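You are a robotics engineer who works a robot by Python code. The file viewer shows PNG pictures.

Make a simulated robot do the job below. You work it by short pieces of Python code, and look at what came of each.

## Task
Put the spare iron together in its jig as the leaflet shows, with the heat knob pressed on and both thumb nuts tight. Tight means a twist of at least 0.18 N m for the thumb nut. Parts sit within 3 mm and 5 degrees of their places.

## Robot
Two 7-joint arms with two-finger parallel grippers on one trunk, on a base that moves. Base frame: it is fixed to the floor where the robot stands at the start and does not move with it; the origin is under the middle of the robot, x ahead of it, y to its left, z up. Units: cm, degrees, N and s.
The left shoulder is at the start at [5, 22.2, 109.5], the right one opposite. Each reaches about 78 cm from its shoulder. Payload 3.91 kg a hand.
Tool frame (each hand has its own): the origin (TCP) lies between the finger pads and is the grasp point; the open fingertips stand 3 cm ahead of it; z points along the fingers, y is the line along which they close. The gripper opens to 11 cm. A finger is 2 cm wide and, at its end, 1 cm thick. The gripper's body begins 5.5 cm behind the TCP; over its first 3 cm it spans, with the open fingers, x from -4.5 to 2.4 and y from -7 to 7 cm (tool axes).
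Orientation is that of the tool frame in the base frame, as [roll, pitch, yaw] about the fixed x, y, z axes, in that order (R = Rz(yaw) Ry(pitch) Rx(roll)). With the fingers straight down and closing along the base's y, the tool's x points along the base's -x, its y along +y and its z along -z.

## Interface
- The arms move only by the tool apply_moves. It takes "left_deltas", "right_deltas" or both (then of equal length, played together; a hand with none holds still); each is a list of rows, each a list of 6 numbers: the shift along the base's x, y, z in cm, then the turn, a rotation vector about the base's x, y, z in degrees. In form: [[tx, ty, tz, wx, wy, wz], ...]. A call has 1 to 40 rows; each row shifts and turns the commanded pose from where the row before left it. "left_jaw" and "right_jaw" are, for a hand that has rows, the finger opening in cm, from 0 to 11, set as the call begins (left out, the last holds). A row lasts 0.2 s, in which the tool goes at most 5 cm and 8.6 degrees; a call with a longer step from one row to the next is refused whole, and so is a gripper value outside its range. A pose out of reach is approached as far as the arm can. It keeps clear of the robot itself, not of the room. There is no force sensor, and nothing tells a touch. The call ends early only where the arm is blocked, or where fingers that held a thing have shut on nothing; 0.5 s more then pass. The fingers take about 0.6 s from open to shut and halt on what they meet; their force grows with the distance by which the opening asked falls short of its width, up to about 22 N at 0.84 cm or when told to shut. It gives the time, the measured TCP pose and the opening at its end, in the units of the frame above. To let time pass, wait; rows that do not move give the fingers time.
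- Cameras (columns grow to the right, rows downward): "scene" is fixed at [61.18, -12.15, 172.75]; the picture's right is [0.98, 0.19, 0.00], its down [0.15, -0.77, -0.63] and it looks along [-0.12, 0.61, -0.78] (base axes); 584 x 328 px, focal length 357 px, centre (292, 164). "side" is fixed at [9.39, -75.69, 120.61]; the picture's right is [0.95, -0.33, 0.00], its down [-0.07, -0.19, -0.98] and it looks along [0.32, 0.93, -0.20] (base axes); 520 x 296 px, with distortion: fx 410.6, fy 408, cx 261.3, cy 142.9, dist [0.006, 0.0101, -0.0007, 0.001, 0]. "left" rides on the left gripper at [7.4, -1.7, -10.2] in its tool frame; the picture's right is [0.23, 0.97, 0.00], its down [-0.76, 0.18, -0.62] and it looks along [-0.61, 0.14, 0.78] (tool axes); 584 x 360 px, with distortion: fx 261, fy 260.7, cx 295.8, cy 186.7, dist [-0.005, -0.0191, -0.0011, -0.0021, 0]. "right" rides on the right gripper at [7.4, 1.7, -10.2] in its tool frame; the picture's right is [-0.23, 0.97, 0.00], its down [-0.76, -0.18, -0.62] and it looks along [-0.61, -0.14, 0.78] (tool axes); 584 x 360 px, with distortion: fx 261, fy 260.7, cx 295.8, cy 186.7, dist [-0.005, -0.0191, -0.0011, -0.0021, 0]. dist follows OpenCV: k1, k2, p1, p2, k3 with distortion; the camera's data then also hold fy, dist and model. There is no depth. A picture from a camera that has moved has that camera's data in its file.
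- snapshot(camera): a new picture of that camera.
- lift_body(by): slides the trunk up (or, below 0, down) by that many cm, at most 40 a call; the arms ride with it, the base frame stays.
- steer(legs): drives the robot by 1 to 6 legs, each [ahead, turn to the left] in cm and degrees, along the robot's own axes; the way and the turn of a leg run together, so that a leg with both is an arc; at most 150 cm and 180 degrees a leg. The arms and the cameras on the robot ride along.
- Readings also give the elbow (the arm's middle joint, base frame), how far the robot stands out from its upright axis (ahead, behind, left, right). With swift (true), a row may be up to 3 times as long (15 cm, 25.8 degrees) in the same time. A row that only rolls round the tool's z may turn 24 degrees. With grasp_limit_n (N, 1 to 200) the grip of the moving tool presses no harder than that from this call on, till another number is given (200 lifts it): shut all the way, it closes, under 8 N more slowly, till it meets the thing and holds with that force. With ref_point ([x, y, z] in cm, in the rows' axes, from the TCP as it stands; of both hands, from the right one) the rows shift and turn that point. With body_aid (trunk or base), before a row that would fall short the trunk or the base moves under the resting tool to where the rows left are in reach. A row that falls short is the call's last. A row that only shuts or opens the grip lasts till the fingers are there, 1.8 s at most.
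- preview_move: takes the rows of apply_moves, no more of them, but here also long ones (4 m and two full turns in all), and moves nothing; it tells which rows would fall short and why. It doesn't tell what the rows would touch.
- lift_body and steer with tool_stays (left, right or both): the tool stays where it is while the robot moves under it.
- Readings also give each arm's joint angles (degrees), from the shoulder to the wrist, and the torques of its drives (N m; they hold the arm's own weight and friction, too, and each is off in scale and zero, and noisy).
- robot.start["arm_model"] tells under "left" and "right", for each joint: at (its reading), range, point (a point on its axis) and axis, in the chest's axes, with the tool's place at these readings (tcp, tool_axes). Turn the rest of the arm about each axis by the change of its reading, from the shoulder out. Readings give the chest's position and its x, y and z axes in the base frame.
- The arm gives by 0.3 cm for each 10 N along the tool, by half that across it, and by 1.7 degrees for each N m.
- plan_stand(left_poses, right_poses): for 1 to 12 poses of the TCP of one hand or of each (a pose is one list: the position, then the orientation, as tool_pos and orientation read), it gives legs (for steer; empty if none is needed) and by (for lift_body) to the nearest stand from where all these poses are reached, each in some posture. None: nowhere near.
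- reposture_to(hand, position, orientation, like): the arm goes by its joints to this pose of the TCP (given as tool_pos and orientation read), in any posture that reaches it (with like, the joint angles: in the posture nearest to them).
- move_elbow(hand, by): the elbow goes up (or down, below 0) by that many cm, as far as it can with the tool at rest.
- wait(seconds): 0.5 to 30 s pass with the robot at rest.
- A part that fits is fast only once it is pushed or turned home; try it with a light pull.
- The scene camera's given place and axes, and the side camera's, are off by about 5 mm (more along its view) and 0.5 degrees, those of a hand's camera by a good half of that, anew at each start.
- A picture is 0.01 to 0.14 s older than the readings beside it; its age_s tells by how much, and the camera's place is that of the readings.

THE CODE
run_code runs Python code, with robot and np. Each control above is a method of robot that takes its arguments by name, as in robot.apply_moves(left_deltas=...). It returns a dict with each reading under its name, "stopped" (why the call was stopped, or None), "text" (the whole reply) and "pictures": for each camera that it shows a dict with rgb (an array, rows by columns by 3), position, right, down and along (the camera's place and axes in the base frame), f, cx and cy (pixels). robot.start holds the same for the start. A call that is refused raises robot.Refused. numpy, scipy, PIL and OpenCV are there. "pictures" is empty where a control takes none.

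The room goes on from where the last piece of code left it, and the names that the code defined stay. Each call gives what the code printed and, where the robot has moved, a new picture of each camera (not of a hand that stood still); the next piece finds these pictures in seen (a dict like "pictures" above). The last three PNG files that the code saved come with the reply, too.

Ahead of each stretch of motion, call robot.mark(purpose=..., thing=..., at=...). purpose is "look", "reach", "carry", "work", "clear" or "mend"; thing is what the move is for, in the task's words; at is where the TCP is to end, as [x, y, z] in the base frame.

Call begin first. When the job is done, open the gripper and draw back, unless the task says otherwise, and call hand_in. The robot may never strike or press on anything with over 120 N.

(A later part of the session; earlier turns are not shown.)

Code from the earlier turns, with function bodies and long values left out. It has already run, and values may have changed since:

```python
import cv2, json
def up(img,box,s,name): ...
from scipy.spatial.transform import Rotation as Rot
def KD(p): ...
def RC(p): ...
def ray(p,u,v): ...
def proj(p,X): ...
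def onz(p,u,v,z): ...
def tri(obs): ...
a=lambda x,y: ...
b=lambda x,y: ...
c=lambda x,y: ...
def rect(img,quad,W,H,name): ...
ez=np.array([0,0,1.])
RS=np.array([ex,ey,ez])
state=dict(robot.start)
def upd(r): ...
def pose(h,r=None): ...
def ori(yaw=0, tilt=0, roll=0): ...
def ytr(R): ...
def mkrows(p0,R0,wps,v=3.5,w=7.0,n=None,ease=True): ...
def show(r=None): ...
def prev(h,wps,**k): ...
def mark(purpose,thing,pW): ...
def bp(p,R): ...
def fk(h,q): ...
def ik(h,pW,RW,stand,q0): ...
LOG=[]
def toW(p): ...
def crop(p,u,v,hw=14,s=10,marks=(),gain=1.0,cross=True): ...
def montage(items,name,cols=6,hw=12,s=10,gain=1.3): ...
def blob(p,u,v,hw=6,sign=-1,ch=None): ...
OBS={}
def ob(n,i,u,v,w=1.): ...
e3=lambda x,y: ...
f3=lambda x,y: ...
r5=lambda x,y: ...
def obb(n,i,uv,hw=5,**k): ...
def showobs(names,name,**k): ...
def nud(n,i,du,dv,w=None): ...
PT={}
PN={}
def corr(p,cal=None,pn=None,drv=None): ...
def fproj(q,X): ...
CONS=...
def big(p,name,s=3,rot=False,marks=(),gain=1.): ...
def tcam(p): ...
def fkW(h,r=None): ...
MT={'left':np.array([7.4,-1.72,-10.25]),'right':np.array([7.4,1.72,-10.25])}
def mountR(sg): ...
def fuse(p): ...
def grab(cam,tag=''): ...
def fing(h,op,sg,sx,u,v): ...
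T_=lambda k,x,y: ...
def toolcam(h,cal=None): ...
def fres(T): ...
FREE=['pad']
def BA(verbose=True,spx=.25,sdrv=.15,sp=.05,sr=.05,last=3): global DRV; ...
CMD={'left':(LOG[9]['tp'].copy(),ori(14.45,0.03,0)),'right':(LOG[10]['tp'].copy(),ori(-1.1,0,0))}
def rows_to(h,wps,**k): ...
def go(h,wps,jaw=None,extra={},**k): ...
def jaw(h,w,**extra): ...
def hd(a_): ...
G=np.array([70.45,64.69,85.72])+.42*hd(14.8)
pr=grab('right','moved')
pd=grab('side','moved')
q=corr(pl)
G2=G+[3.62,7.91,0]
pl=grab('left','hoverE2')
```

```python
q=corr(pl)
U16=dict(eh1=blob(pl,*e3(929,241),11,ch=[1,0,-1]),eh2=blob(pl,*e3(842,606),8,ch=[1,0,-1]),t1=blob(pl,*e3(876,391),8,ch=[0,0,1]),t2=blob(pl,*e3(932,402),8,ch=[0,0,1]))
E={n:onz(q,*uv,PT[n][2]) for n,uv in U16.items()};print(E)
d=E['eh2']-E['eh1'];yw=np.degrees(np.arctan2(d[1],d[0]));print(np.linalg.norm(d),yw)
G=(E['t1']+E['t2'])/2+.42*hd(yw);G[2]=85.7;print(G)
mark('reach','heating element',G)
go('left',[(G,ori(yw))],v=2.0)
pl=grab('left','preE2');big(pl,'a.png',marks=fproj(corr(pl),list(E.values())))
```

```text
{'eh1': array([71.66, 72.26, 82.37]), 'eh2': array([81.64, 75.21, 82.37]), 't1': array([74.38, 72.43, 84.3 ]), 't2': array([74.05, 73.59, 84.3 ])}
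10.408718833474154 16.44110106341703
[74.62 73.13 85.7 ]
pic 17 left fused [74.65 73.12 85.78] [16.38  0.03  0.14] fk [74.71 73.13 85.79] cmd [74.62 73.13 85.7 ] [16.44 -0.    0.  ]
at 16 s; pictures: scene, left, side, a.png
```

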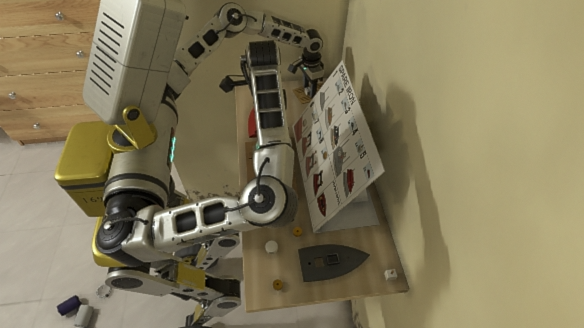

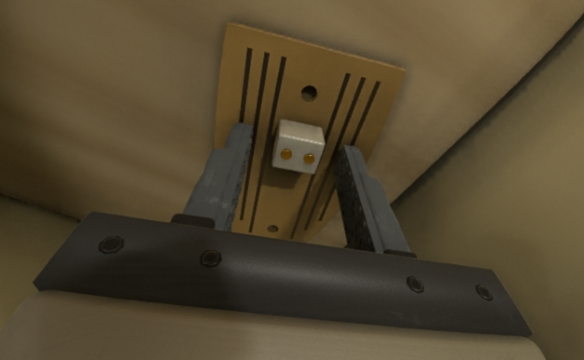

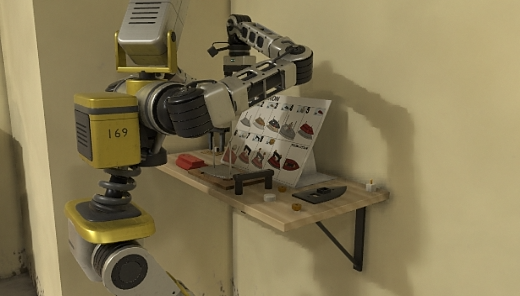

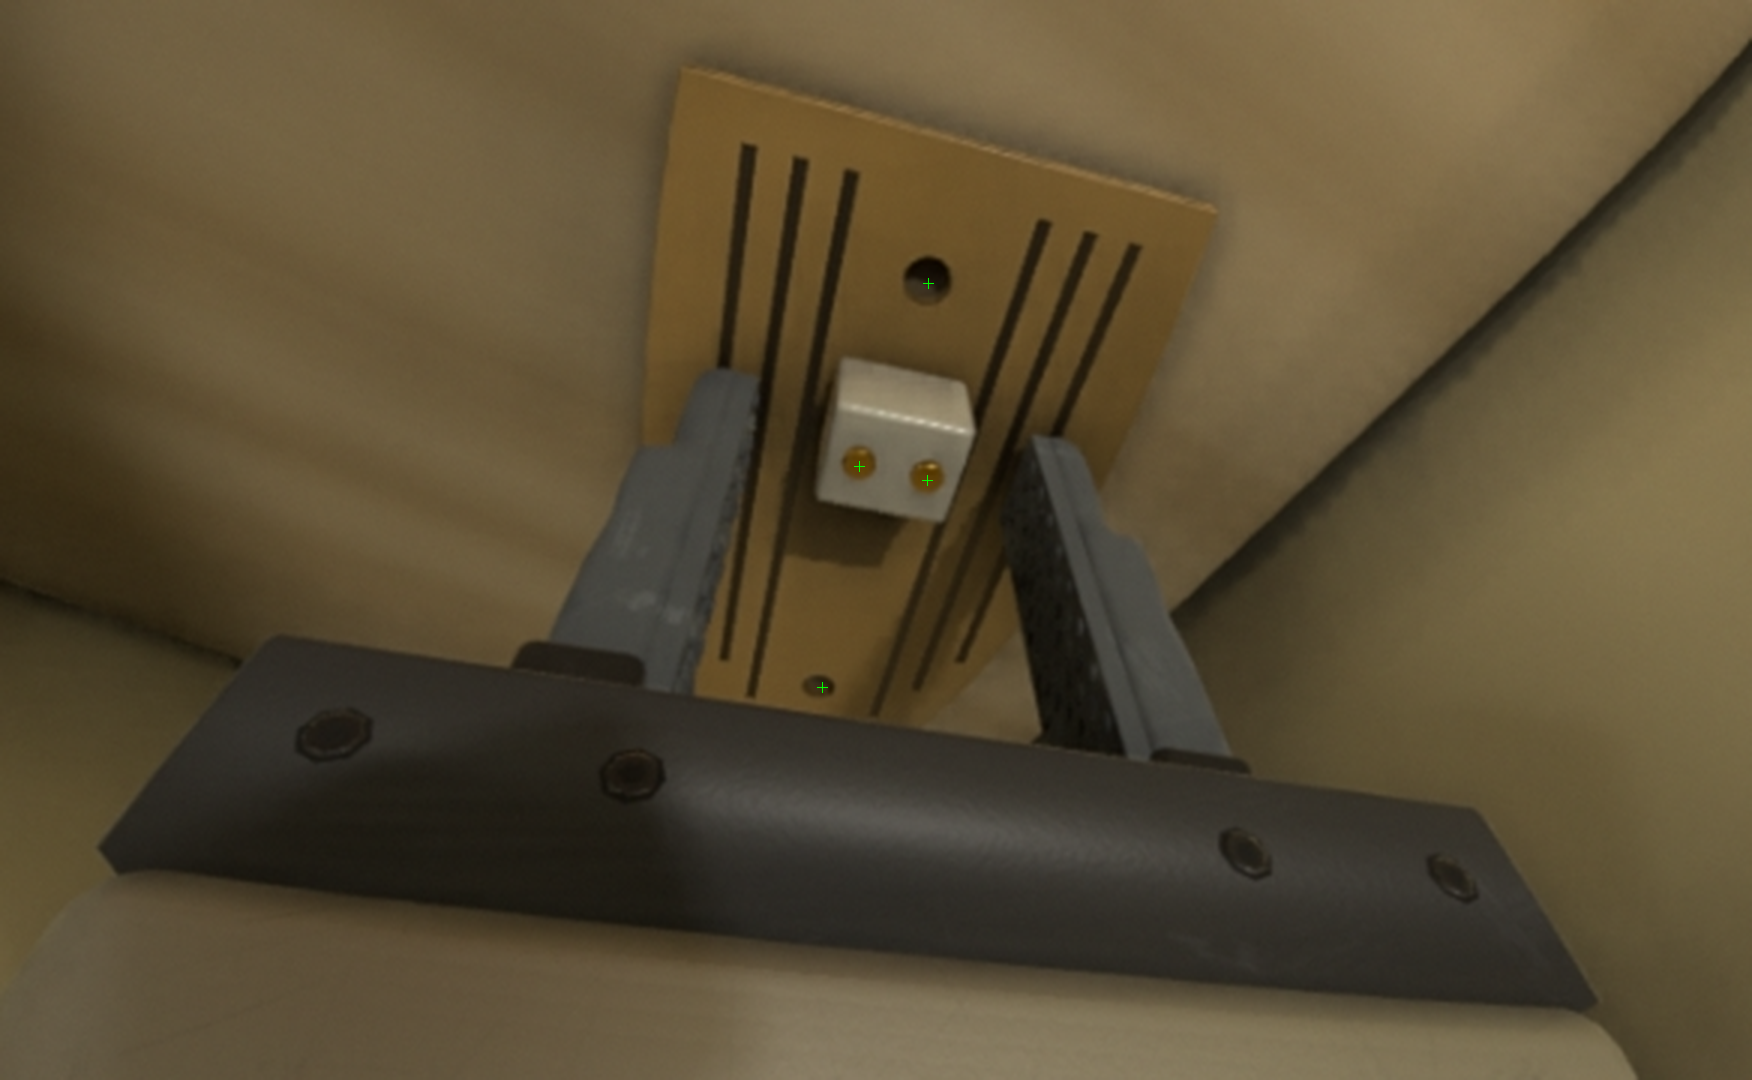

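```python
for n,uv in U16.items(): ob(n+'b',16,*uv)
obb('eh1b',17,e3(927,281),13,ch=[1,0,-1]);obb('eh2b',17,e3(818,686),7,ch=[1,0,-1]);obb('t1b',17,e3(859,463),9,ch=[0,0,1]);obb('t2b',17,e3(927,477),9,ch=[0,0,1])
CONS.append(lambda T:[(T[n+'b'][2]-T[n][2])/.01 for n in('eh1','eh2','t1','t2')])
dist=lambda T,a_,b_:np.linalg.norm(T[a_]-T[b_])
CONS.append(lambda T:[(dist(T,a_,b_)-dist(T,'FT','RT'))/.01 for a_,b_ in[('eh1','eh2'),('eh1b','eh2b'),('h1','h2'),('red1','red3')]])
jaw('left',0)
pl=grab('left','gripE')
GP=np.array([69.0,5.55,86.0])
mark('reach','dark pressure plate',GP)
go('right',[([63,13,103],ori(0)),(GP+[0,0,6],ori(.9))],jaw=5.5);show()
pr=grab('right','hoverP');big(pl,'a.png');big(pr,'b.png',marks=fproj(corr(pr),[PT[n] for n in['dh1','dc1','dc2','dtip','nut1','leafBR']]),gain=1.4)
```

```text
opening 2.29 None
pic 18 left fused [74.6  73.11 85.76] [16.36  0.07  0.14] fk [74.64 73.12 85.71] cmd [74.62 73.13 85.7 ] [16.44 -0.    0.  ]
t 19.9 stopped None
left [74.52 73.11 85.78] [16.2  0.1  0.2] open 2.29 elbow [ 48.55  68.43 116.44] 
   q [-66.7, 135.4, 25.0, 57.6, 133.9, -63.1, 9.7] tau [13.56, 4.09, 2.88, -3.75, 0.0, -0.18, -0.05]
right [69.09  5.49 92.07] [ 1.  -0.2 -0.1] open 5.46 elbow [ 49.24 -15.1  111.77] 
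   q [95.6, 43.7, -95.1, 95.2, -86.0, 88.6, -130.9] tau [13.19, 0.47, 7.42, -0.29, -0.08, -0.04, 0.13]
pic 19 right fused [69.12  5.48 92.01] [ 1.07 -0.22 -0.11] fk [68.99  5.63 91.91] cmd [69.    5.55 92.  ] [ 0.9 -0.   0. ]
at 20 s; pictures: scene, right, left, side, a.png, b.png
```

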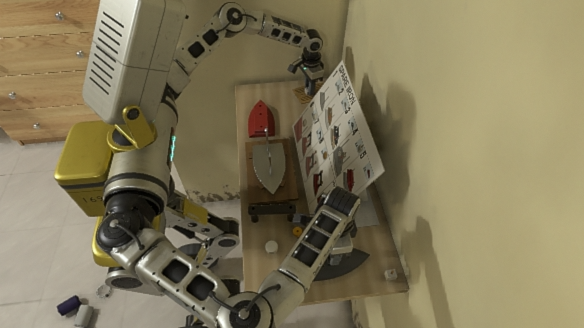

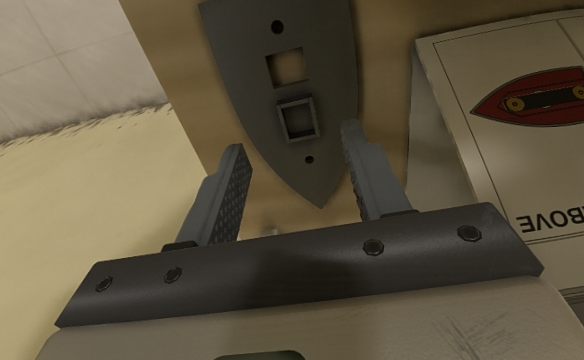

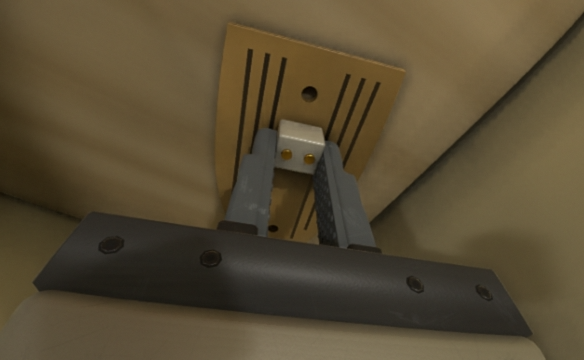

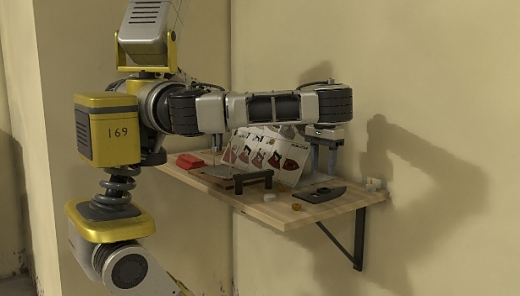

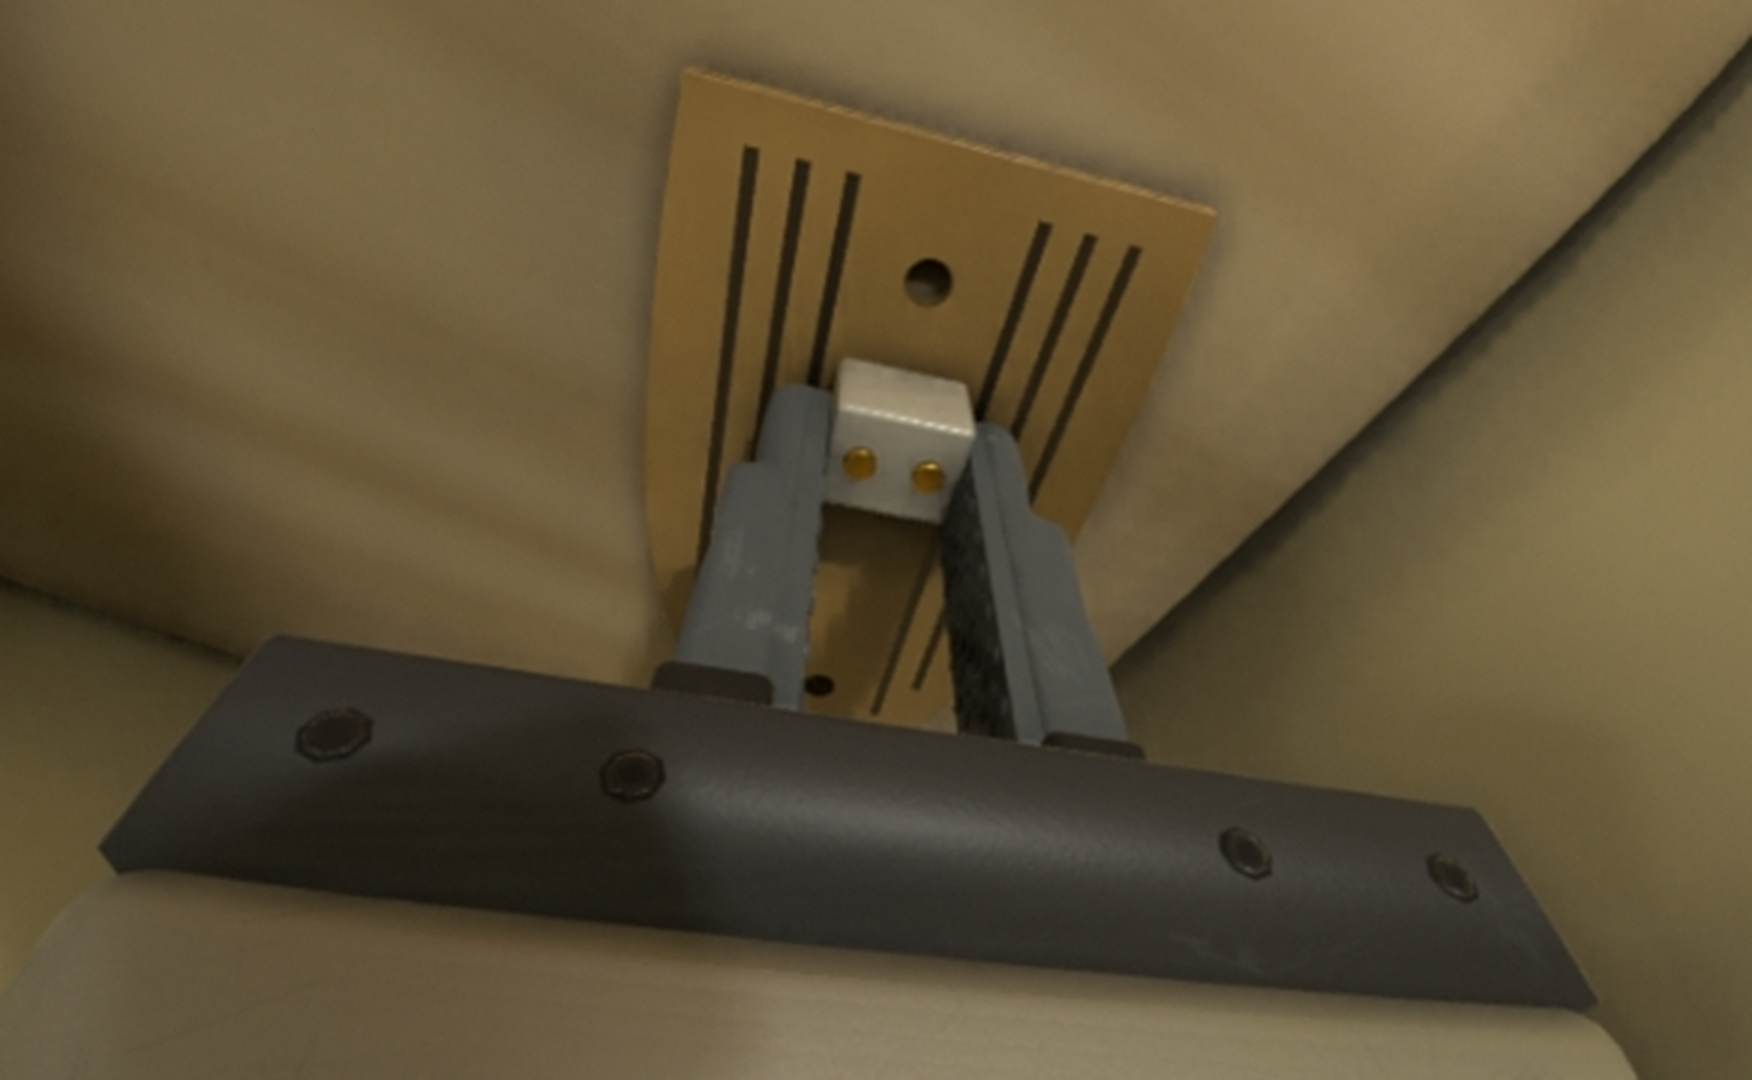

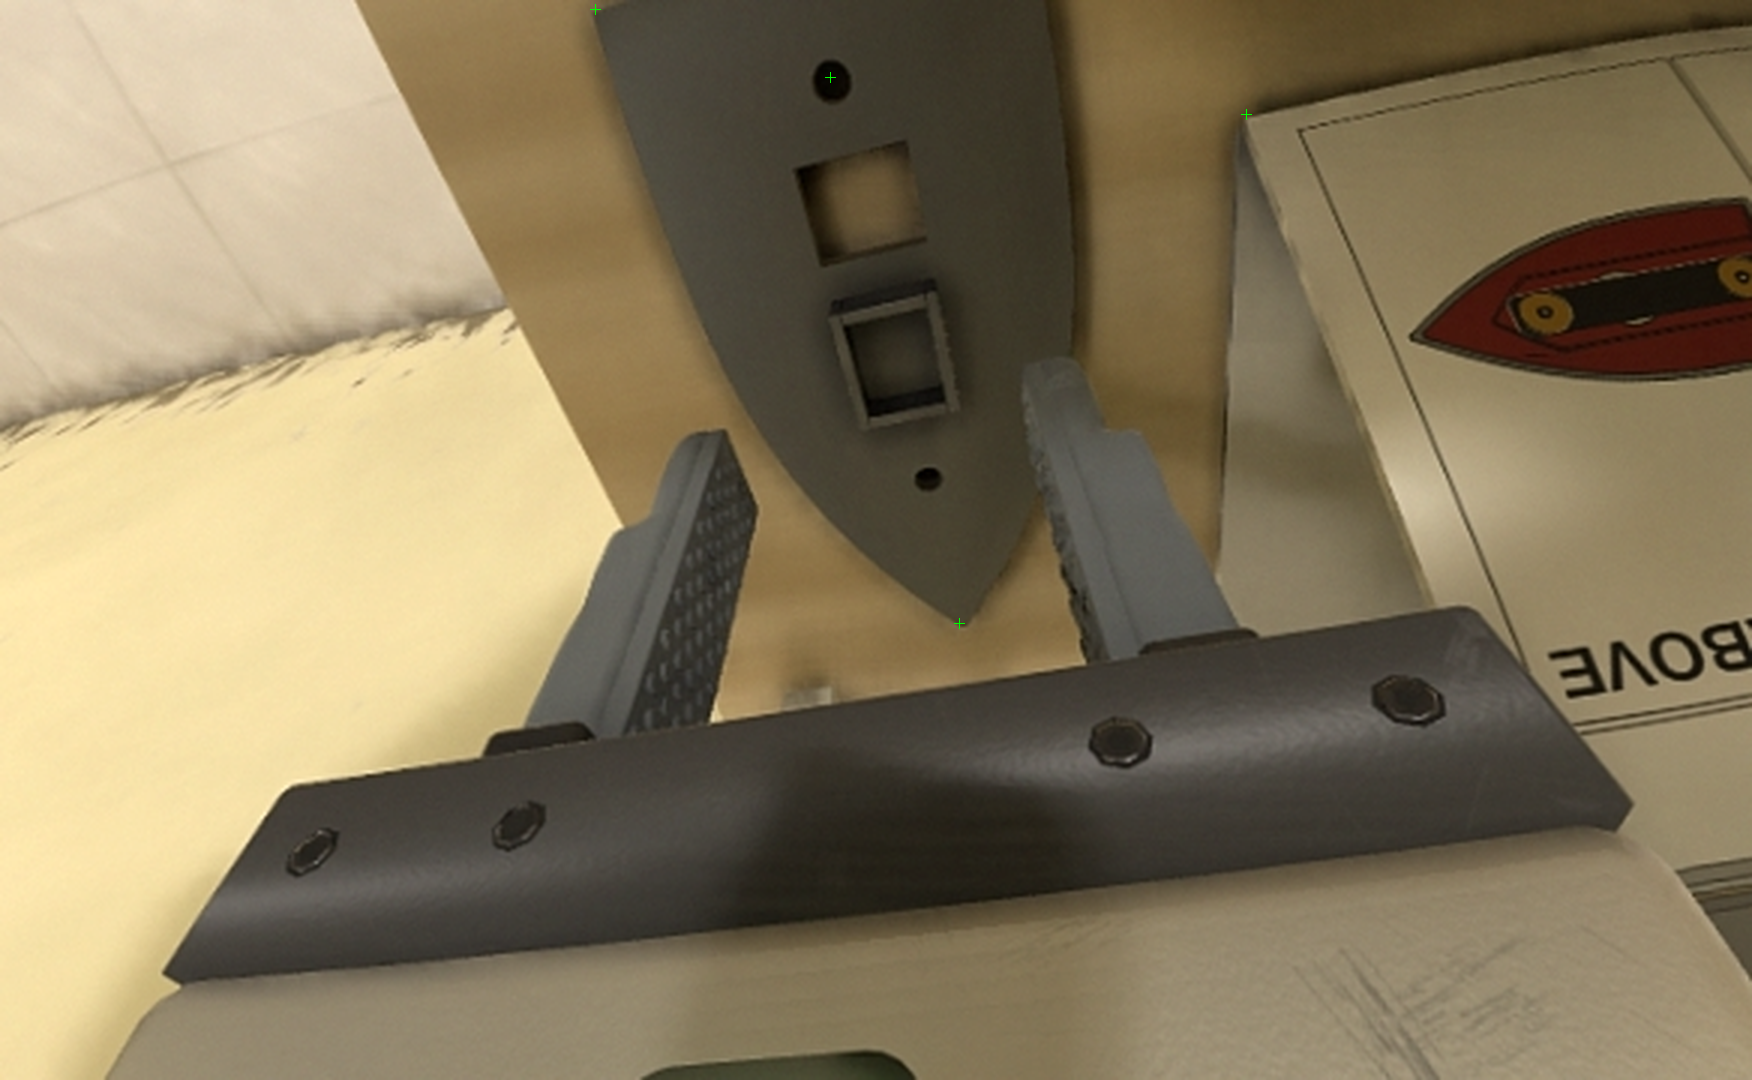

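```python
obb('dh1',19,e3(832,81),11);obb('dh2',19,e3(928,479),8);ob('dh2',0,*a(640,1038)[1:],.4);ob('dtip',19,*e3(962,627),.4)
CONS.append(lambda T:[(T['dh1'][2]-T['dh2'][2])/.01,(dist(T,'dh1','dh2')-dist(T,'FT','RT'))/.01])
def boxpts(x0,x1,y0,y1,z0,z1,n=5): return np.array([[x,y,z] for x in np.linspace(x0,x1,n) for y in np.linspace(y0,y1,n) for z in np.linspace(z0,z1,n)])
def grip_pts(h,op=5): return np.vstack([boxpts(-1,1,-op/2-1,op/2+1,-5.5,3),boxpts(-4.5,2.4,-7,7,-8.5,-5.5),boxpts(-6.5,3.5,-6,6,-22,-8.5),MT[h]+boxpts(-1.5,3.5,-2.5,2.5,-4,1.5,3)])
def iron_pts(xr,z0,z1,hw=4.9):  # outline in tool axes, rear hole at x=xr
    s=np.linspace(-2.5,16.6,24);w=np.where(s<4,hw,hw*(1-((s-4)/12.6)**2))
    return np.array([[xr-a_,k*b_,z] for a_,b_ in zip(s,w) for k in np.linspace(-1,1,9) for z in(z0,z1)])
def dbox(X,lo,hi): return np.linalg.norm(np.maximum(np.maximum(np.array(lo)-X,X-np.array(hi)),0),axis=1).min()
LU=np.array([15.9,0,25.6]);LL=np.linalg.norm(LU);LU/=LL;LN=np.array([-LU[2],0,LU[0]])
OBST=dict(rodF=([55.9,34.2,82],[56.5,34.8,94.9]),rodR=([55.9,44.6,82],[56.6,45.2,94.9]),red=([50,52,82],[60,72,85.2]),handle=([49,18.7,82],[61.9,22.2,88.1]),jig=([48.5,24.5,82],[63.5,50.5,84.2]))
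def clearance(h,wps,held=None,op=5,start=None,**k):
    p,R=start or CMD[h];p=p.copy();rows=np.array(mkrows(p,R,wps,**k));best={}
    Pn=grip_pts(h,op) if held is None else np.vstack([grip_pts(h,op),held])
    for j,r in enumerate(rows):
      for _ in range(2):
        p=p+RS@r[:3]/2;R=Rot.from_rotvec(np.radians(RS@r[3:]/2)).as_matrix()@R;X=p+Pn@R.T
        Y=X-[66,0,82.5];D=dict(leaf=dbox(np.stack([Y@LU,Y[:,1],Y@LN],1),[0,14.2,-.5],[LL,56.3,0]),wallB=88.2-X[:,0].max(),wallL=83-X[:,1].max())
        for n,(lo,hi) in OBST.items(): D[n]=dbox(X,lo,hi)
        o='left' if h=='right' else 'right';Xo=CMD[o][0]+grip_pts(o,11)@CMD[o][1].T
        D['other']=np.linalg.norm(X[:,None]-Xo[None],axis=2).min()
        for n,d in D.items():
            if n not in best or d<best[n][0]: best[n]=(round(float(d),1),j)
    print(len(rows),'rows',best)
W=[([73,72,92],ori(14)),([64,62,101.5],ori(-18)),([62.5,50,101.5],ori(-68)),([63,44,100],ori(-90.4))]
clearance('left',W,iron_pts(3.1,3.3,3.8));prev('left',W+[([56.2,41.8,99],ori(-90.4)),([56.2,41.8,87.8],ori(-90.4))])
W=[([73,72,92],ori(12)),([66,63,102],ori(-20)),([63.3,44,100],ori(-90.4))]
clearance('left',W,iron_pts(3.1,3.3,3.8))
W=[([72,72,92],ori(14)),([56,64,99],ori(-20)),([49.5,45,100],ori(-90.4))]
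clearance('left',W,iron_pts(3.1,3.3,3.8));prev('left',W)
```

```text
18 rows {'leaf': (0.0, 7), 'wallB': (0.8, 0), 'wallL': (2.0, 0), 'rodF': (3.6, 17), 'rodR': (2.0, 17), 'red': (7.6, 2), 'handle': (11.6, 17), 'jig': (12.0, 17), 'other': (18.4, 17)}
every row is in reach
18 rows {'leaf': (0.0, 7), 'wallB': (0.8, 0), 'wallL': (2.0, 0), 'rodF': (3.8, 17), 'rodR': (2.2, 17), 'red': (7.7, 2), 'handle': (11.7, 17), 'jig': (12.0, 17), 'other': (18.3, 17)}
19 rows {'leaf': (5.3, 8), 'wallB': (0.9, 0), 'wallL': (2.0, 0), 'rodF': (3.4, 15), 'rodR': (1.1, 13), 'red': (6.1, 3), 'handle': (12.3, 18), 'jig': (11.5, 10), 'other': (23.9, 18)}
every row is in reach
at 20 s; pictures: scene, side
```

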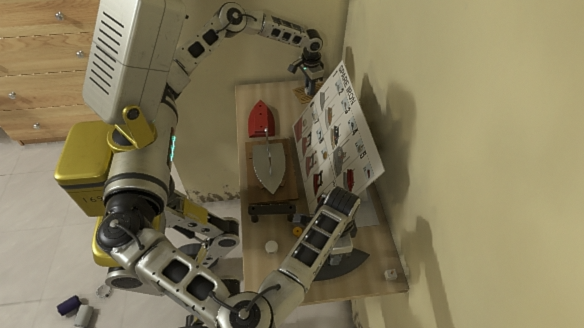

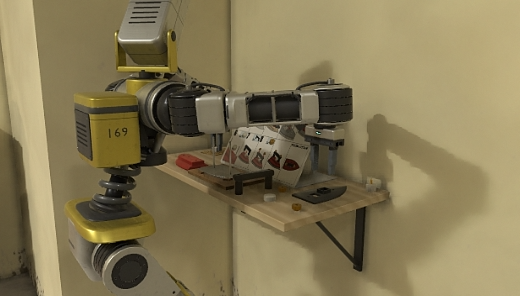

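```python
W=[([71,72,92],ori(14)),([60.5,63,101],ori(-22)),([62.8,42,100.3],ori(-90.4))]
clearance('left',W,iron_pts(3.1,3.3,3.8))
W2=[([71,72,92],ori(14)),([59.5,62,101.5],ori(-28)),([62.8,42,100.3],ori(-90.4))]
clearance('left',W2,iron_pts(3.1,3.3,3.8))
STAND=(*(RS@state['chest position'])[:2],-1.13,109.46);print(STAND)
def posture(h,W):
    q=np.array(state[h+'_joint angles'])
    for p,R in W:
        q,e,el=ik(h,p,R,STAND,q);print(np.round(q),round(e,2),'elbow',el)
posture('left',W2)
```

```text
19 rows {'leaf': (2.0, 8), 'wallB': (1.0, 0), 'wallL': (2.0, 0), 'rodF': (2.9, 18), 'rodR': (1.9, 17), 'red': (5.8, 2), 'handle': (10.5, 18), 'jig': (12.3, 18), 'other': (16.4, 18)}
19 rows {'leaf': (3.0, 8), 'wallB': (1.0, 0), 'wallL': (2.0, 0), 'rodF': (2.9, 18), 'rodR': (1.9, 17), 'red': (5.8, 2), 'handle': (10.5, 18), 'jig': (12.3, 18), 'other': (16.4, 18)}
(np.float64(22.091639738796236), np.float64(26.726500961615592), -1.13, 109.46)
[-48. 131.  19.  74. 128. -67.  15.] 0.0 elbow [ 44.06  70.66 121.3 ]
[-13. 121.  17. 111. 119. -80.   0.] 0.0 elbow [ 33.52  73.99 124.33]
[-42. 146.  49. 109. 125. -71. -35.] 0.0 elbow [ 45.86  63.88 127.55]
at 20 s; pictures: none, as the robot has not moved
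```

```python
mark('carry','heating element',[56.23,41.8,87.9])
go('left',W2);show()
pl=grab('left','besideE');big(pl,'a.png',marks=fproj(corr(pl),[PT[n] for n in['FT','FB','RT','RB','tip','h1','leafBL']]))
```

```text
t 24.1 stopped None
left [ 62.89  41.98 100.28] [-90.5   0.2   0.3] open 2.29 elbow [ 46.42  65.34 125.83] 
   q [-45.6, 143.0, 53.9, 109.4, 121.0, -74.5, -32.4] tau [11.82, 1.54, 4.48, -2.91, 0.03, 0.03, -0.02]
right [69.12  5.52 92.1 ] [ 0.9 -0.3 -0.1] open 5.46 elbow [ 49.24 -15.1  111.77] 
   q [95.7, 43.7, -95.0, 95.1, -85.9, 88.8, -130.8] tau [13.17, -0.6, 7.81, -0.5, 0.06, 0.01, 0.08]
pic 20 left fused [ 62.85  42.01 100.38] [-90.4    0.28   0.22] fk [ 62.88  42.19 100.42] cmd [ 62.8  42.  100.3] [-90.4  -0.    0. ]
at 24 s; pictures: scene, left, side, a.png
```

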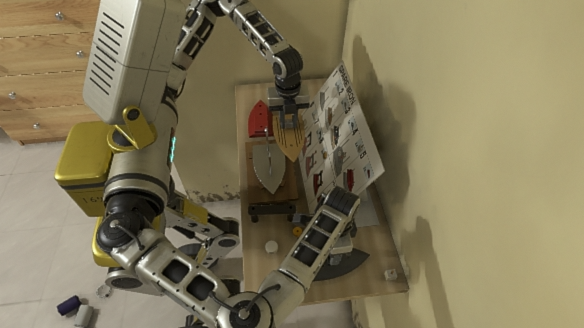

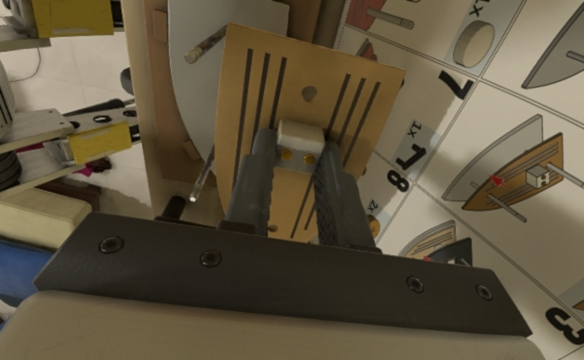

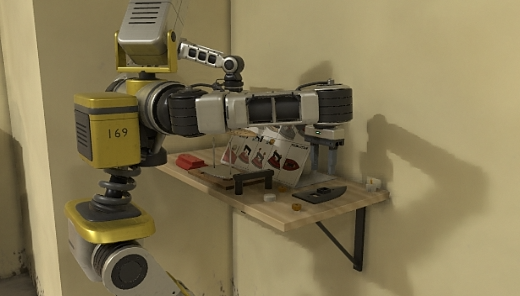

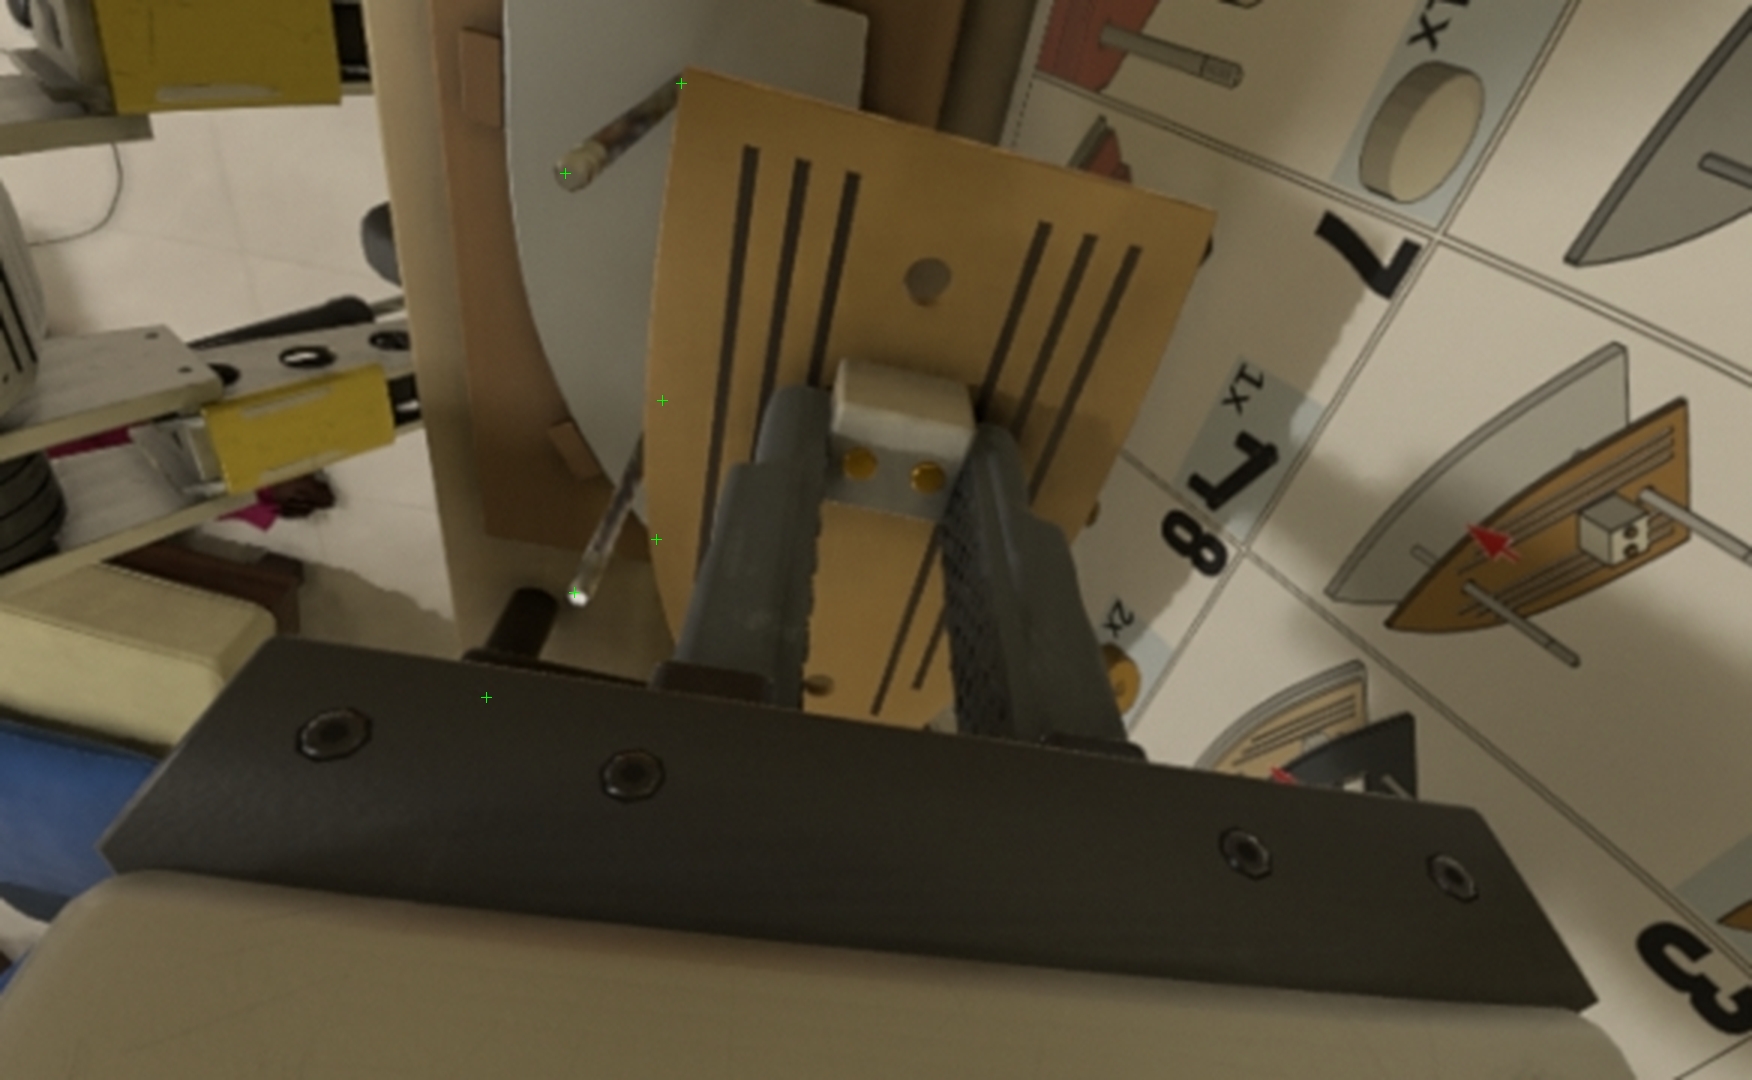

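```python
LO=PT['leafBR'].copy();LA=PT['leafBL']-LO;LA/=np.linalg.norm(LA)
top=tri([(corr(LOG[0]),*a(824,602)[1:]),(corr(LOG[1]),*b(1027,62)[1:])])[0];LB=top-LO;LB-=LA*(LA@LB);print(top,np.linalg.norm(LB));LB/=np.linalg.norm(LB)
def gray(p):
    if 'g' not in p: p['g']=np.asarray(p['rgb']).astype(np.float32).mean(2)
    return p['g']
def patch(p,X,hw,res=.05,A=None,B=None):
    A=LA if A is None else A;B=LB if B is None else B
    n=int(round(hw/res));s=np.arange(-n,n+1)*res;aa,bb=np.meshgrid(s,s);q=corr(p)
    Xs=X+aa.reshape(-1,1)*A+bb.reshape(-1,1)*B;D=Xs-q['position']
    if ((D@q['along'])/np.linalg.norm(D,axis=1)).min()<.55: return None
    uv=fproj(q,Xs).astype(np.float32).reshape(len(s),len(s),2);H,W_=gray(p).shape
    if uv.min()<0 or uv[...,0].max()>W_-1 or uv[...,1].max()>H-1: return None
    return cv2.GaussianBlur(cv2.remap(gray(p),uv[...,0],uv[...,1],cv2.INTER_CUBIC),(0,0),1.5)
LF={}
def addfeat(i,uv):
    q=corr(LOG[i]);o,d=ray(q,*uv);N=np.cross(LA,LB);X=o+d*((LO-o)@N)/(d@N);n='L%d'%len(LF);LF[n]=i;PT[n]=X;ob(n,i,*uv)
def match(pics,thr=.9):
    N=np.cross(LA,LB)
    for i in pics:
        got=[]
        for n,i0 in LF.items():
            if i==i0: continue
            OBS[n].pop(i,None)
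            o,d=ray(corr(LOG[i0]),*OBS[n][i0][:2]);X=o+d*((PT[n]-o)@N)/(d@N)
            t=patch(LOG[i0],X,1.1);s_=patch(LOG[i],X,1.6)
            if t is None or s_ is None: continue
            m=cv2.matchTemplate(s_,t,cv2.TM_CCOEFF_NORMED);y,x=np.unravel_index(m.argmax(),m.shape)
            if m.max()<thr or min(x,y)<1 or max(x,y)>len(m)-2: continue
            g=np.array([m[y,x+1]-m[y,x-1],m[y+1,x]-m[y-1,x]])/2;hxy=(m[y+1,x+1]+m[y-1,x-1]-m[y+1,x-1]-m[y-1,x+1])/4
            Hh=np.array([[m[y,x+1]+m[y,x-1]-2*m[y,x],hxy],[hxy,m[y+1,x]+m[y-1,x]-2*m[y,x]]]);dd=-np.linalg.solve(Hh,g)
            if np.abs(dd).max()>1.2: continue
            c0=(len(m)-1)/2;ob(n,i,*fproj(corr(LOG[i]),X+(x+dd[0]-c0)*.05*LA+(y+dd[1]-c0)*.05*LB)[0],1. if 'tp' in LOG[i] else .7);got.append(n)
        print(i,got)
for xy in[(1375,255),(1235,472),(1195,542),(1425,130),(1243,388),(1495,545),(1612,530),(1590,245)]: addfeat(20,e3(*xy))
for xy in[(732,770),(885,805),(787,952),(800,435),(1003,465),(1218,500),(1350,900),(1675,570),(1608,570),(1530,720),(1211,988),(1060,1005),(968,945),(1303,1043)]: addfeat(5,f3(*xy))
for xy in[(1545,312),(1440,335),(1600,665)]: addfeat(19,e3(*xy))
for xy in[(895,495),(962,505),(1053,450),(815,480),(865,440)]: addfeat(6,e3(*xy))
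match([0,1,2,3,4,5,6,9,19,20])
montage([('RT',pl,*e3(575,172)),('FT',pl,*e3(577,596)),('eh1',pl,*e3(928,282)),('eh2',pl,*e3(819,685)),('eh1',LOG[18],*e3(928,282)),('eh2',LOG[18],*e3(819,685))],'a.png',cols=3,hw=16,s=16,gain=1.2)
```

```text
[ 81.41  14.54 108.55] 30.089377914302286
0 ['L1', 'L5', 'L9', 'L16', 'L17', 'L19', 'L20', 'L23', 'L25', 'L26', 'L27', 'L29']
1 ['L1', 'L9', 'L14', 'L16', 'L17', 'L19', 'L20', 'L23', 'L25', 'L26', 'L27', 'L29']
2 ['L1', 'L4', 'L19', 'L20', 'L22', 'L23', 'L25', 'L26', 'L27', 'L28', 'L29']
3 ['L22', 'L23']
4 ['L1', 'L4', 'L12', 'L14', 'L15', 'L19', 'L20', 'L22', 'L23', 'L25', 'L26', 'L27', 'L28', 'L29']
5 ['L1', 'L3', 'L4', 'L5', 'L7']
6 ['L10', 'L14', 'L18', 'L22', 'L23']
9 []
19 []
20 ['L9']
at 24 s; pictures: a.png
```

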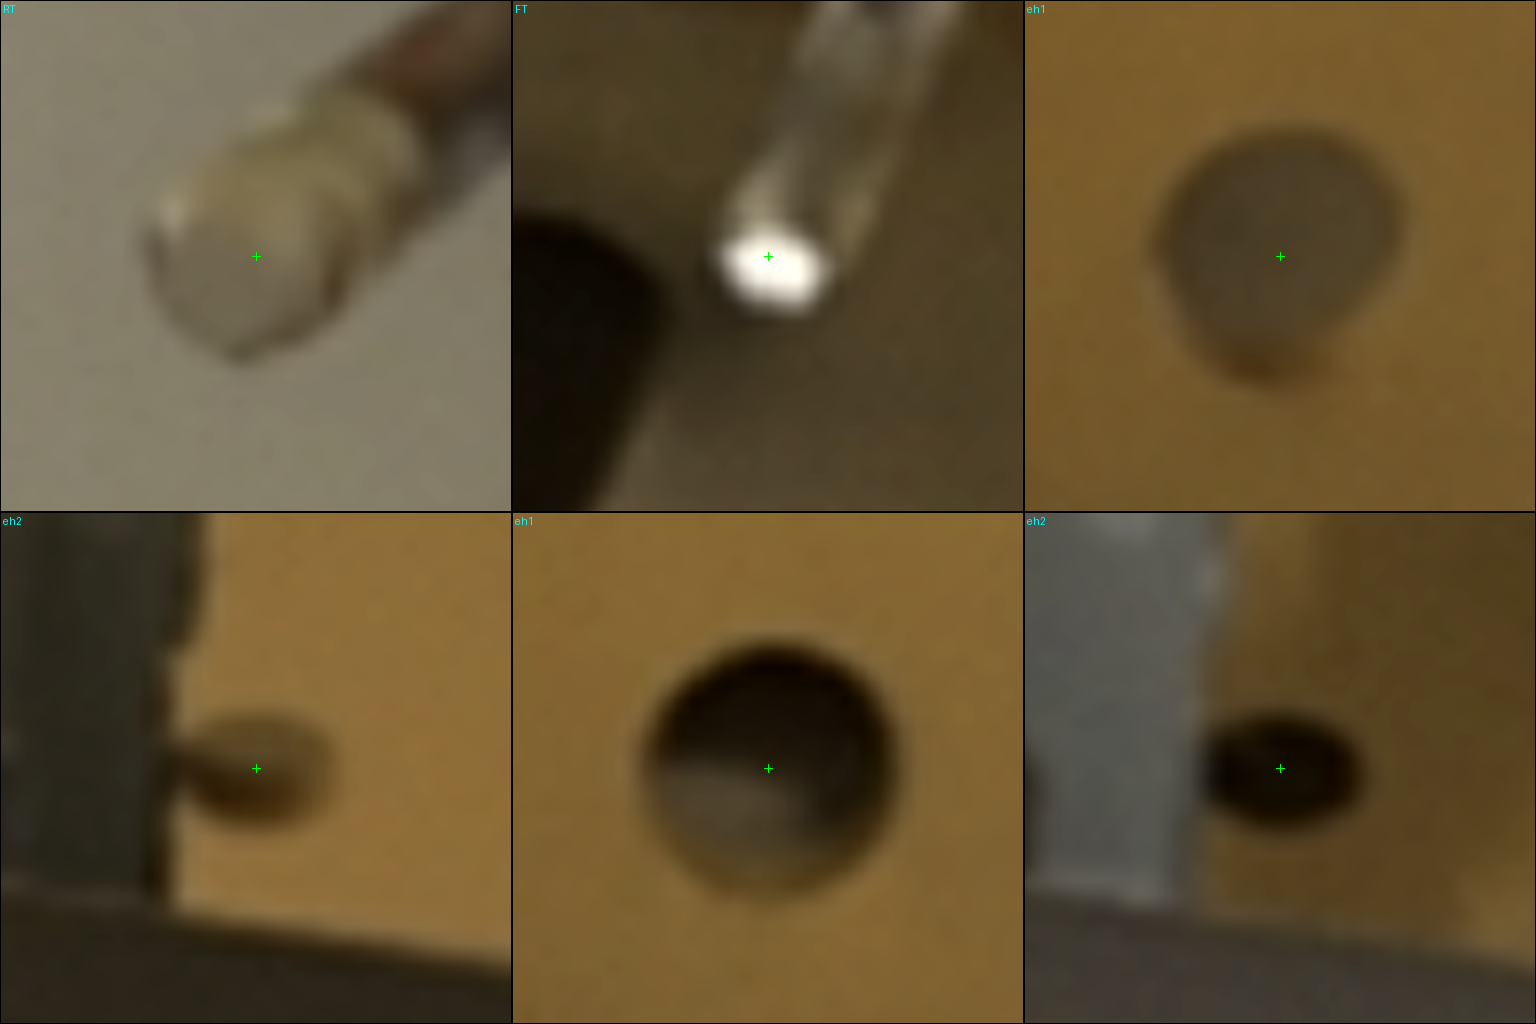

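```python
ob('RT',20,*(np.array(e3(575,172))+[-13/16,14/16]),.8);ob('FT',20,*(np.array(e3(577,596))+[.5,.9]),.8)
PT['lp']=np.array([66.2,-.01,.585]);FREE.append('lp')
CONS.append(lambda T:[(T[n][0]-T['lp'][0]-T['lp'][1]*(T[n][1]-14.3)-T['lp'][2]*(T[n][2]-82.5))/.015 for n in LF if n in T])
import time;t0=time.time()
BA(['lp','FT','RT']);print(time.time()-t0)
def setplane():
    global LO,LA,LB
    l=PT['lp'];LO=np.array([l[0],14.3,82.5]);LA=np.array([l[1],1,0]);LA/=np.linalg.norm(LA);LB=np.array([l[2],0,1.]);LB-=LA*(LA@LB);LB/=np.linalg.norm(LB)
    N=np.cross(LA,LB)
    for n,i0 in LF.items():
        if len(OBS[n])<2:
            o,d=ray(corr(LOG[i0]),*OBS[n][i0][:2]);PT[n]=o+d*((LO-o)@N)/(d@N)
setplane();match([2,3,4,5,6,9,19,20],.86)
BA(['lp','FT','RT','FB','eh1b','eh2b','dh1','dh2','pad'],last=12)
```

```text
left [-0.05 -0.22  0.2   0.08 -0.29 -0.15] +- [0.02 0.05 0.06 0.08 0.07 0.06]
right [ 0.2  -0.    0.06 -0.02  0.13  0.17] +- [0.03 0.05 0.07 0.1  0.07 0.06]
drv [0.06 0.01 0.01] cost 91.7 n 303
17 left rms 0.09 [ 0.02  0.02 -0.01  0.   -0.    0.02] []
19 right rms 0.11 [-0.02 -0.01 -0.01 -0.    0.    0.  ] []
20 left rms 0.32 [-0.04  0.01 -0.    0.03 -0.02 -0.02] [('FT', array([-0.1, -1.2]))]
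FT [56.24 34.49 94.82] +- [0.04 0.04 0.08]
RT [56.34 44.9  94.81] +- [0.04 0.03 0.08]
lp [66.38 -0.01  0.58] +- [0.08 0.   0.  ]
2.0055525302886963
2 ['L1', 'L4', 'L18', 'L19', 'L20', 'L22', 'L23', 'L25', 'L26', 'L27', 'L28', 'L29']
3 ['L22', 'L23']
4 ['L1', 'L2', 'L4', 'L5', 'L6', 'L12', 'L14', 'L15', 'L18', 'L19', 'L20', 'L22', 'L23', 'L25', 'L26', 'L27', 'L28', 'L29']
5 ['L0', 'L1', 'L2', 'L3', 'L4', 'L5', 'L7']
6 ['L2', 'L10', 'L14', 'L18', 'L22', 'L23']
9 []
19 []
20 ['L9']
left [-0.05 -0.22  0.19  0.11 -0.29 -0.15] +- [0.02 0.05 0.06 0.08 0.07 0.06]
right [ 0.2  -0.    0.05 -0.01  0.13  0.17] +- [0.02 0.05 0.07 0.1  0.07 0.06]
drv [0.05 0.01 0.  ] cost 94.8 n 319
0 scene rms 0.28  []
1 side rms 0.16  []
2 left rms 0.21 [ 0.03 -0.02  0.04 -0.02 -0.03  0.  ] []
3 right rms 0.15 [-0.03  0.02 -0.01 -0.    0.02  0.02] []
4 left rms 0.17 [ 0.    0.   -0.03  0.01  0.02  0.  ] []
5 left rms 0.11 [-0.01  0.02  0.03 -0.01 -0.01  0.02] []
6 right rms 0.21 [ 0.07 -0.01 -0.    0.   -0.02 -0.02] []
9 left rms 0.11 [-0.   -0.01  0.   -0.   -0.01 -0.  ] []
16 left rms 0.1 [-0.03 -0.02 -0.01 -0.01  0.01 -0.01] []
17 left rms 0.09 [ 0.03  0.02 -0.01  0.   -0.    0.02] []
19 right rms 0.11 [-0.02 -0.01 -0.01 -0.    0.    0.  ] []
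20 left rms 0.28 [-0.04  0.01 -0.    0.02 -0.02 -0.01] [('FT', array([-0.1, -1.3]))]
dh1 [63.78  5.46 82.55] +- [0.05 0.05 0.09]
FT [56.25 34.49 94.82] +- [0.04 0.04 0.08]
FB [56.25 34.5  84.02] +- [0.04 0.04 0.1 ]
RT [56.34 44.9  94.82] +- [0.04 0.03 0.08]
eh1b [71.64 72.24 82.31] +- [0.05 0.04 0.09]
eh2b [81.64 75.17 82.31] +- [0.06 0.05 0.09]
dh2 [74.19  5.69 82.54] +- [0.06 0.05 0.09]
pad [0.97 0.06 2.94] +- [0.01 0.02 0.07]
lp [66.37 -0.01  0.58] +- [0.08 0.   0.  ]
at 24 s; pictures: none, as the robot has not moved
```

```python
def tpose(p):
    pn=PN.get(p['i'],np.zeros(6));return p['tp']+pn[:3],Rot.from_rotvec(np.radians(pn[3:])).as_matrix()@p['tR']
def totool(p,X):
    t,R=tpose(p);return R.T@(np.array(X)-t)
def ontool(h,uv,z): return onz(toolcam(h),*uv,z)
z1=totool(LOG[17],PT['eh1b'])[2];z2=totool(LOG[17],PT['eh2b'])[2]
HR=ontool('left',np.array(e3(928,282))+[0,.2],z1);HF=ontool('left',np.array(e3(819,685))+[0,.2],z2);print(HR,HF,np.linalg.norm(HR-HF))
def place(HR,HF,z,up=np.array([0,0,-1.])):
    # tool pose that puts the two holes (tool axes) on the rods at height z
    def fr(a_,u): a_=a_/np.linalg.norm(a_);u=u-a_*(a_@u);u/=np.linalg.norm(u);return np.array([a_,u,np.cross(a_,u)]).T
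    d=PT['FT']-PT['RT'];d[2]=0;R=fr(d,ez)@fr(HF-HR,up).T;m=(PT['FT']+PT['RT'])/2;m[2]=z
    return m-R@(HR+HF)/2,R
TE,RE=place(HR,HF,94.85+.3+.35);print(TE,ytr(RE))
go('left',[(TE+[1.5,0,.5],RE),(TE,RE)],v=2.2)
pl=grab('left','overE');ps=grab('scene');pd=grab('side')
match([pl['i']]);BA(['FT','RT'],last=1)
print('rods in tool',totool(pl,PT['RT']),totool(pl,PT['FT']))
t,R=tpose(pl);print('holes',t+R@HR,t+R@HF)
q=corr(pl)
montage([('R',pl,*e3(928,282),fproj(q,PT['RT'])),('F',pl,*e3(819,685),fproj(q,PT['FT'])),('side',pd,*fproj(corr(pd),PT['FT'])[0])],'a.png',cols=3,hw=16,s=16,gain=1.3)
```

```text
[3.11 0.   3.45] [-7.28 -0.05  3.46] 10.38474087134961
[56.33 41.79 98.96] [-90.21   0.03  -0.  ]
pic 21 left fused [56.31 41.91 98.97] [-90.27   0.04  -0.03] fk [56.35 42.02 98.96] cmd [56.33 41.79 98.96] [-90.21   0.03  -0.  ]
pic 22 scene
pic 23 side
21 ['L1', 'L14', 'L18', 'L19', 'L20', 'L26', 'L27']
left [-0.05 -0.23  0.17  0.17 -0.32 -0.15] +- [0.02 0.05 0.06 0.08 0.07 0.06]
right [ 0.2   0.    0.03 -0.01  0.12  0.16] +- [0.03 0.05 0.07 0.1  0.07 0.06]
drv [ 0.02  0.03 -0.02] cost 105.9 n 333
20 left rms 0.3 [-0.05  0.02 -0.    0.02 -0.02 -0.02] [('FT', array([-0.2, -1.3]))]
21 left rms 0.14 [ 0.05 -0.02  0.03 -0.03 -0.01  0.02] []
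FT [56.23 34.5  94.83] +- [0.04 0.04 0.08]
RT [56.33 44.91 94.83] +- [0.04 0.03 0.08]
rods in tool [ 3.04 -0.03  4.17] [-7.38 -0.09  4.18]
holes [56.37 44.98 95.54] [56.27 34.6  95.55]
at 25 s; pictures: scene, left, side, a.png
```

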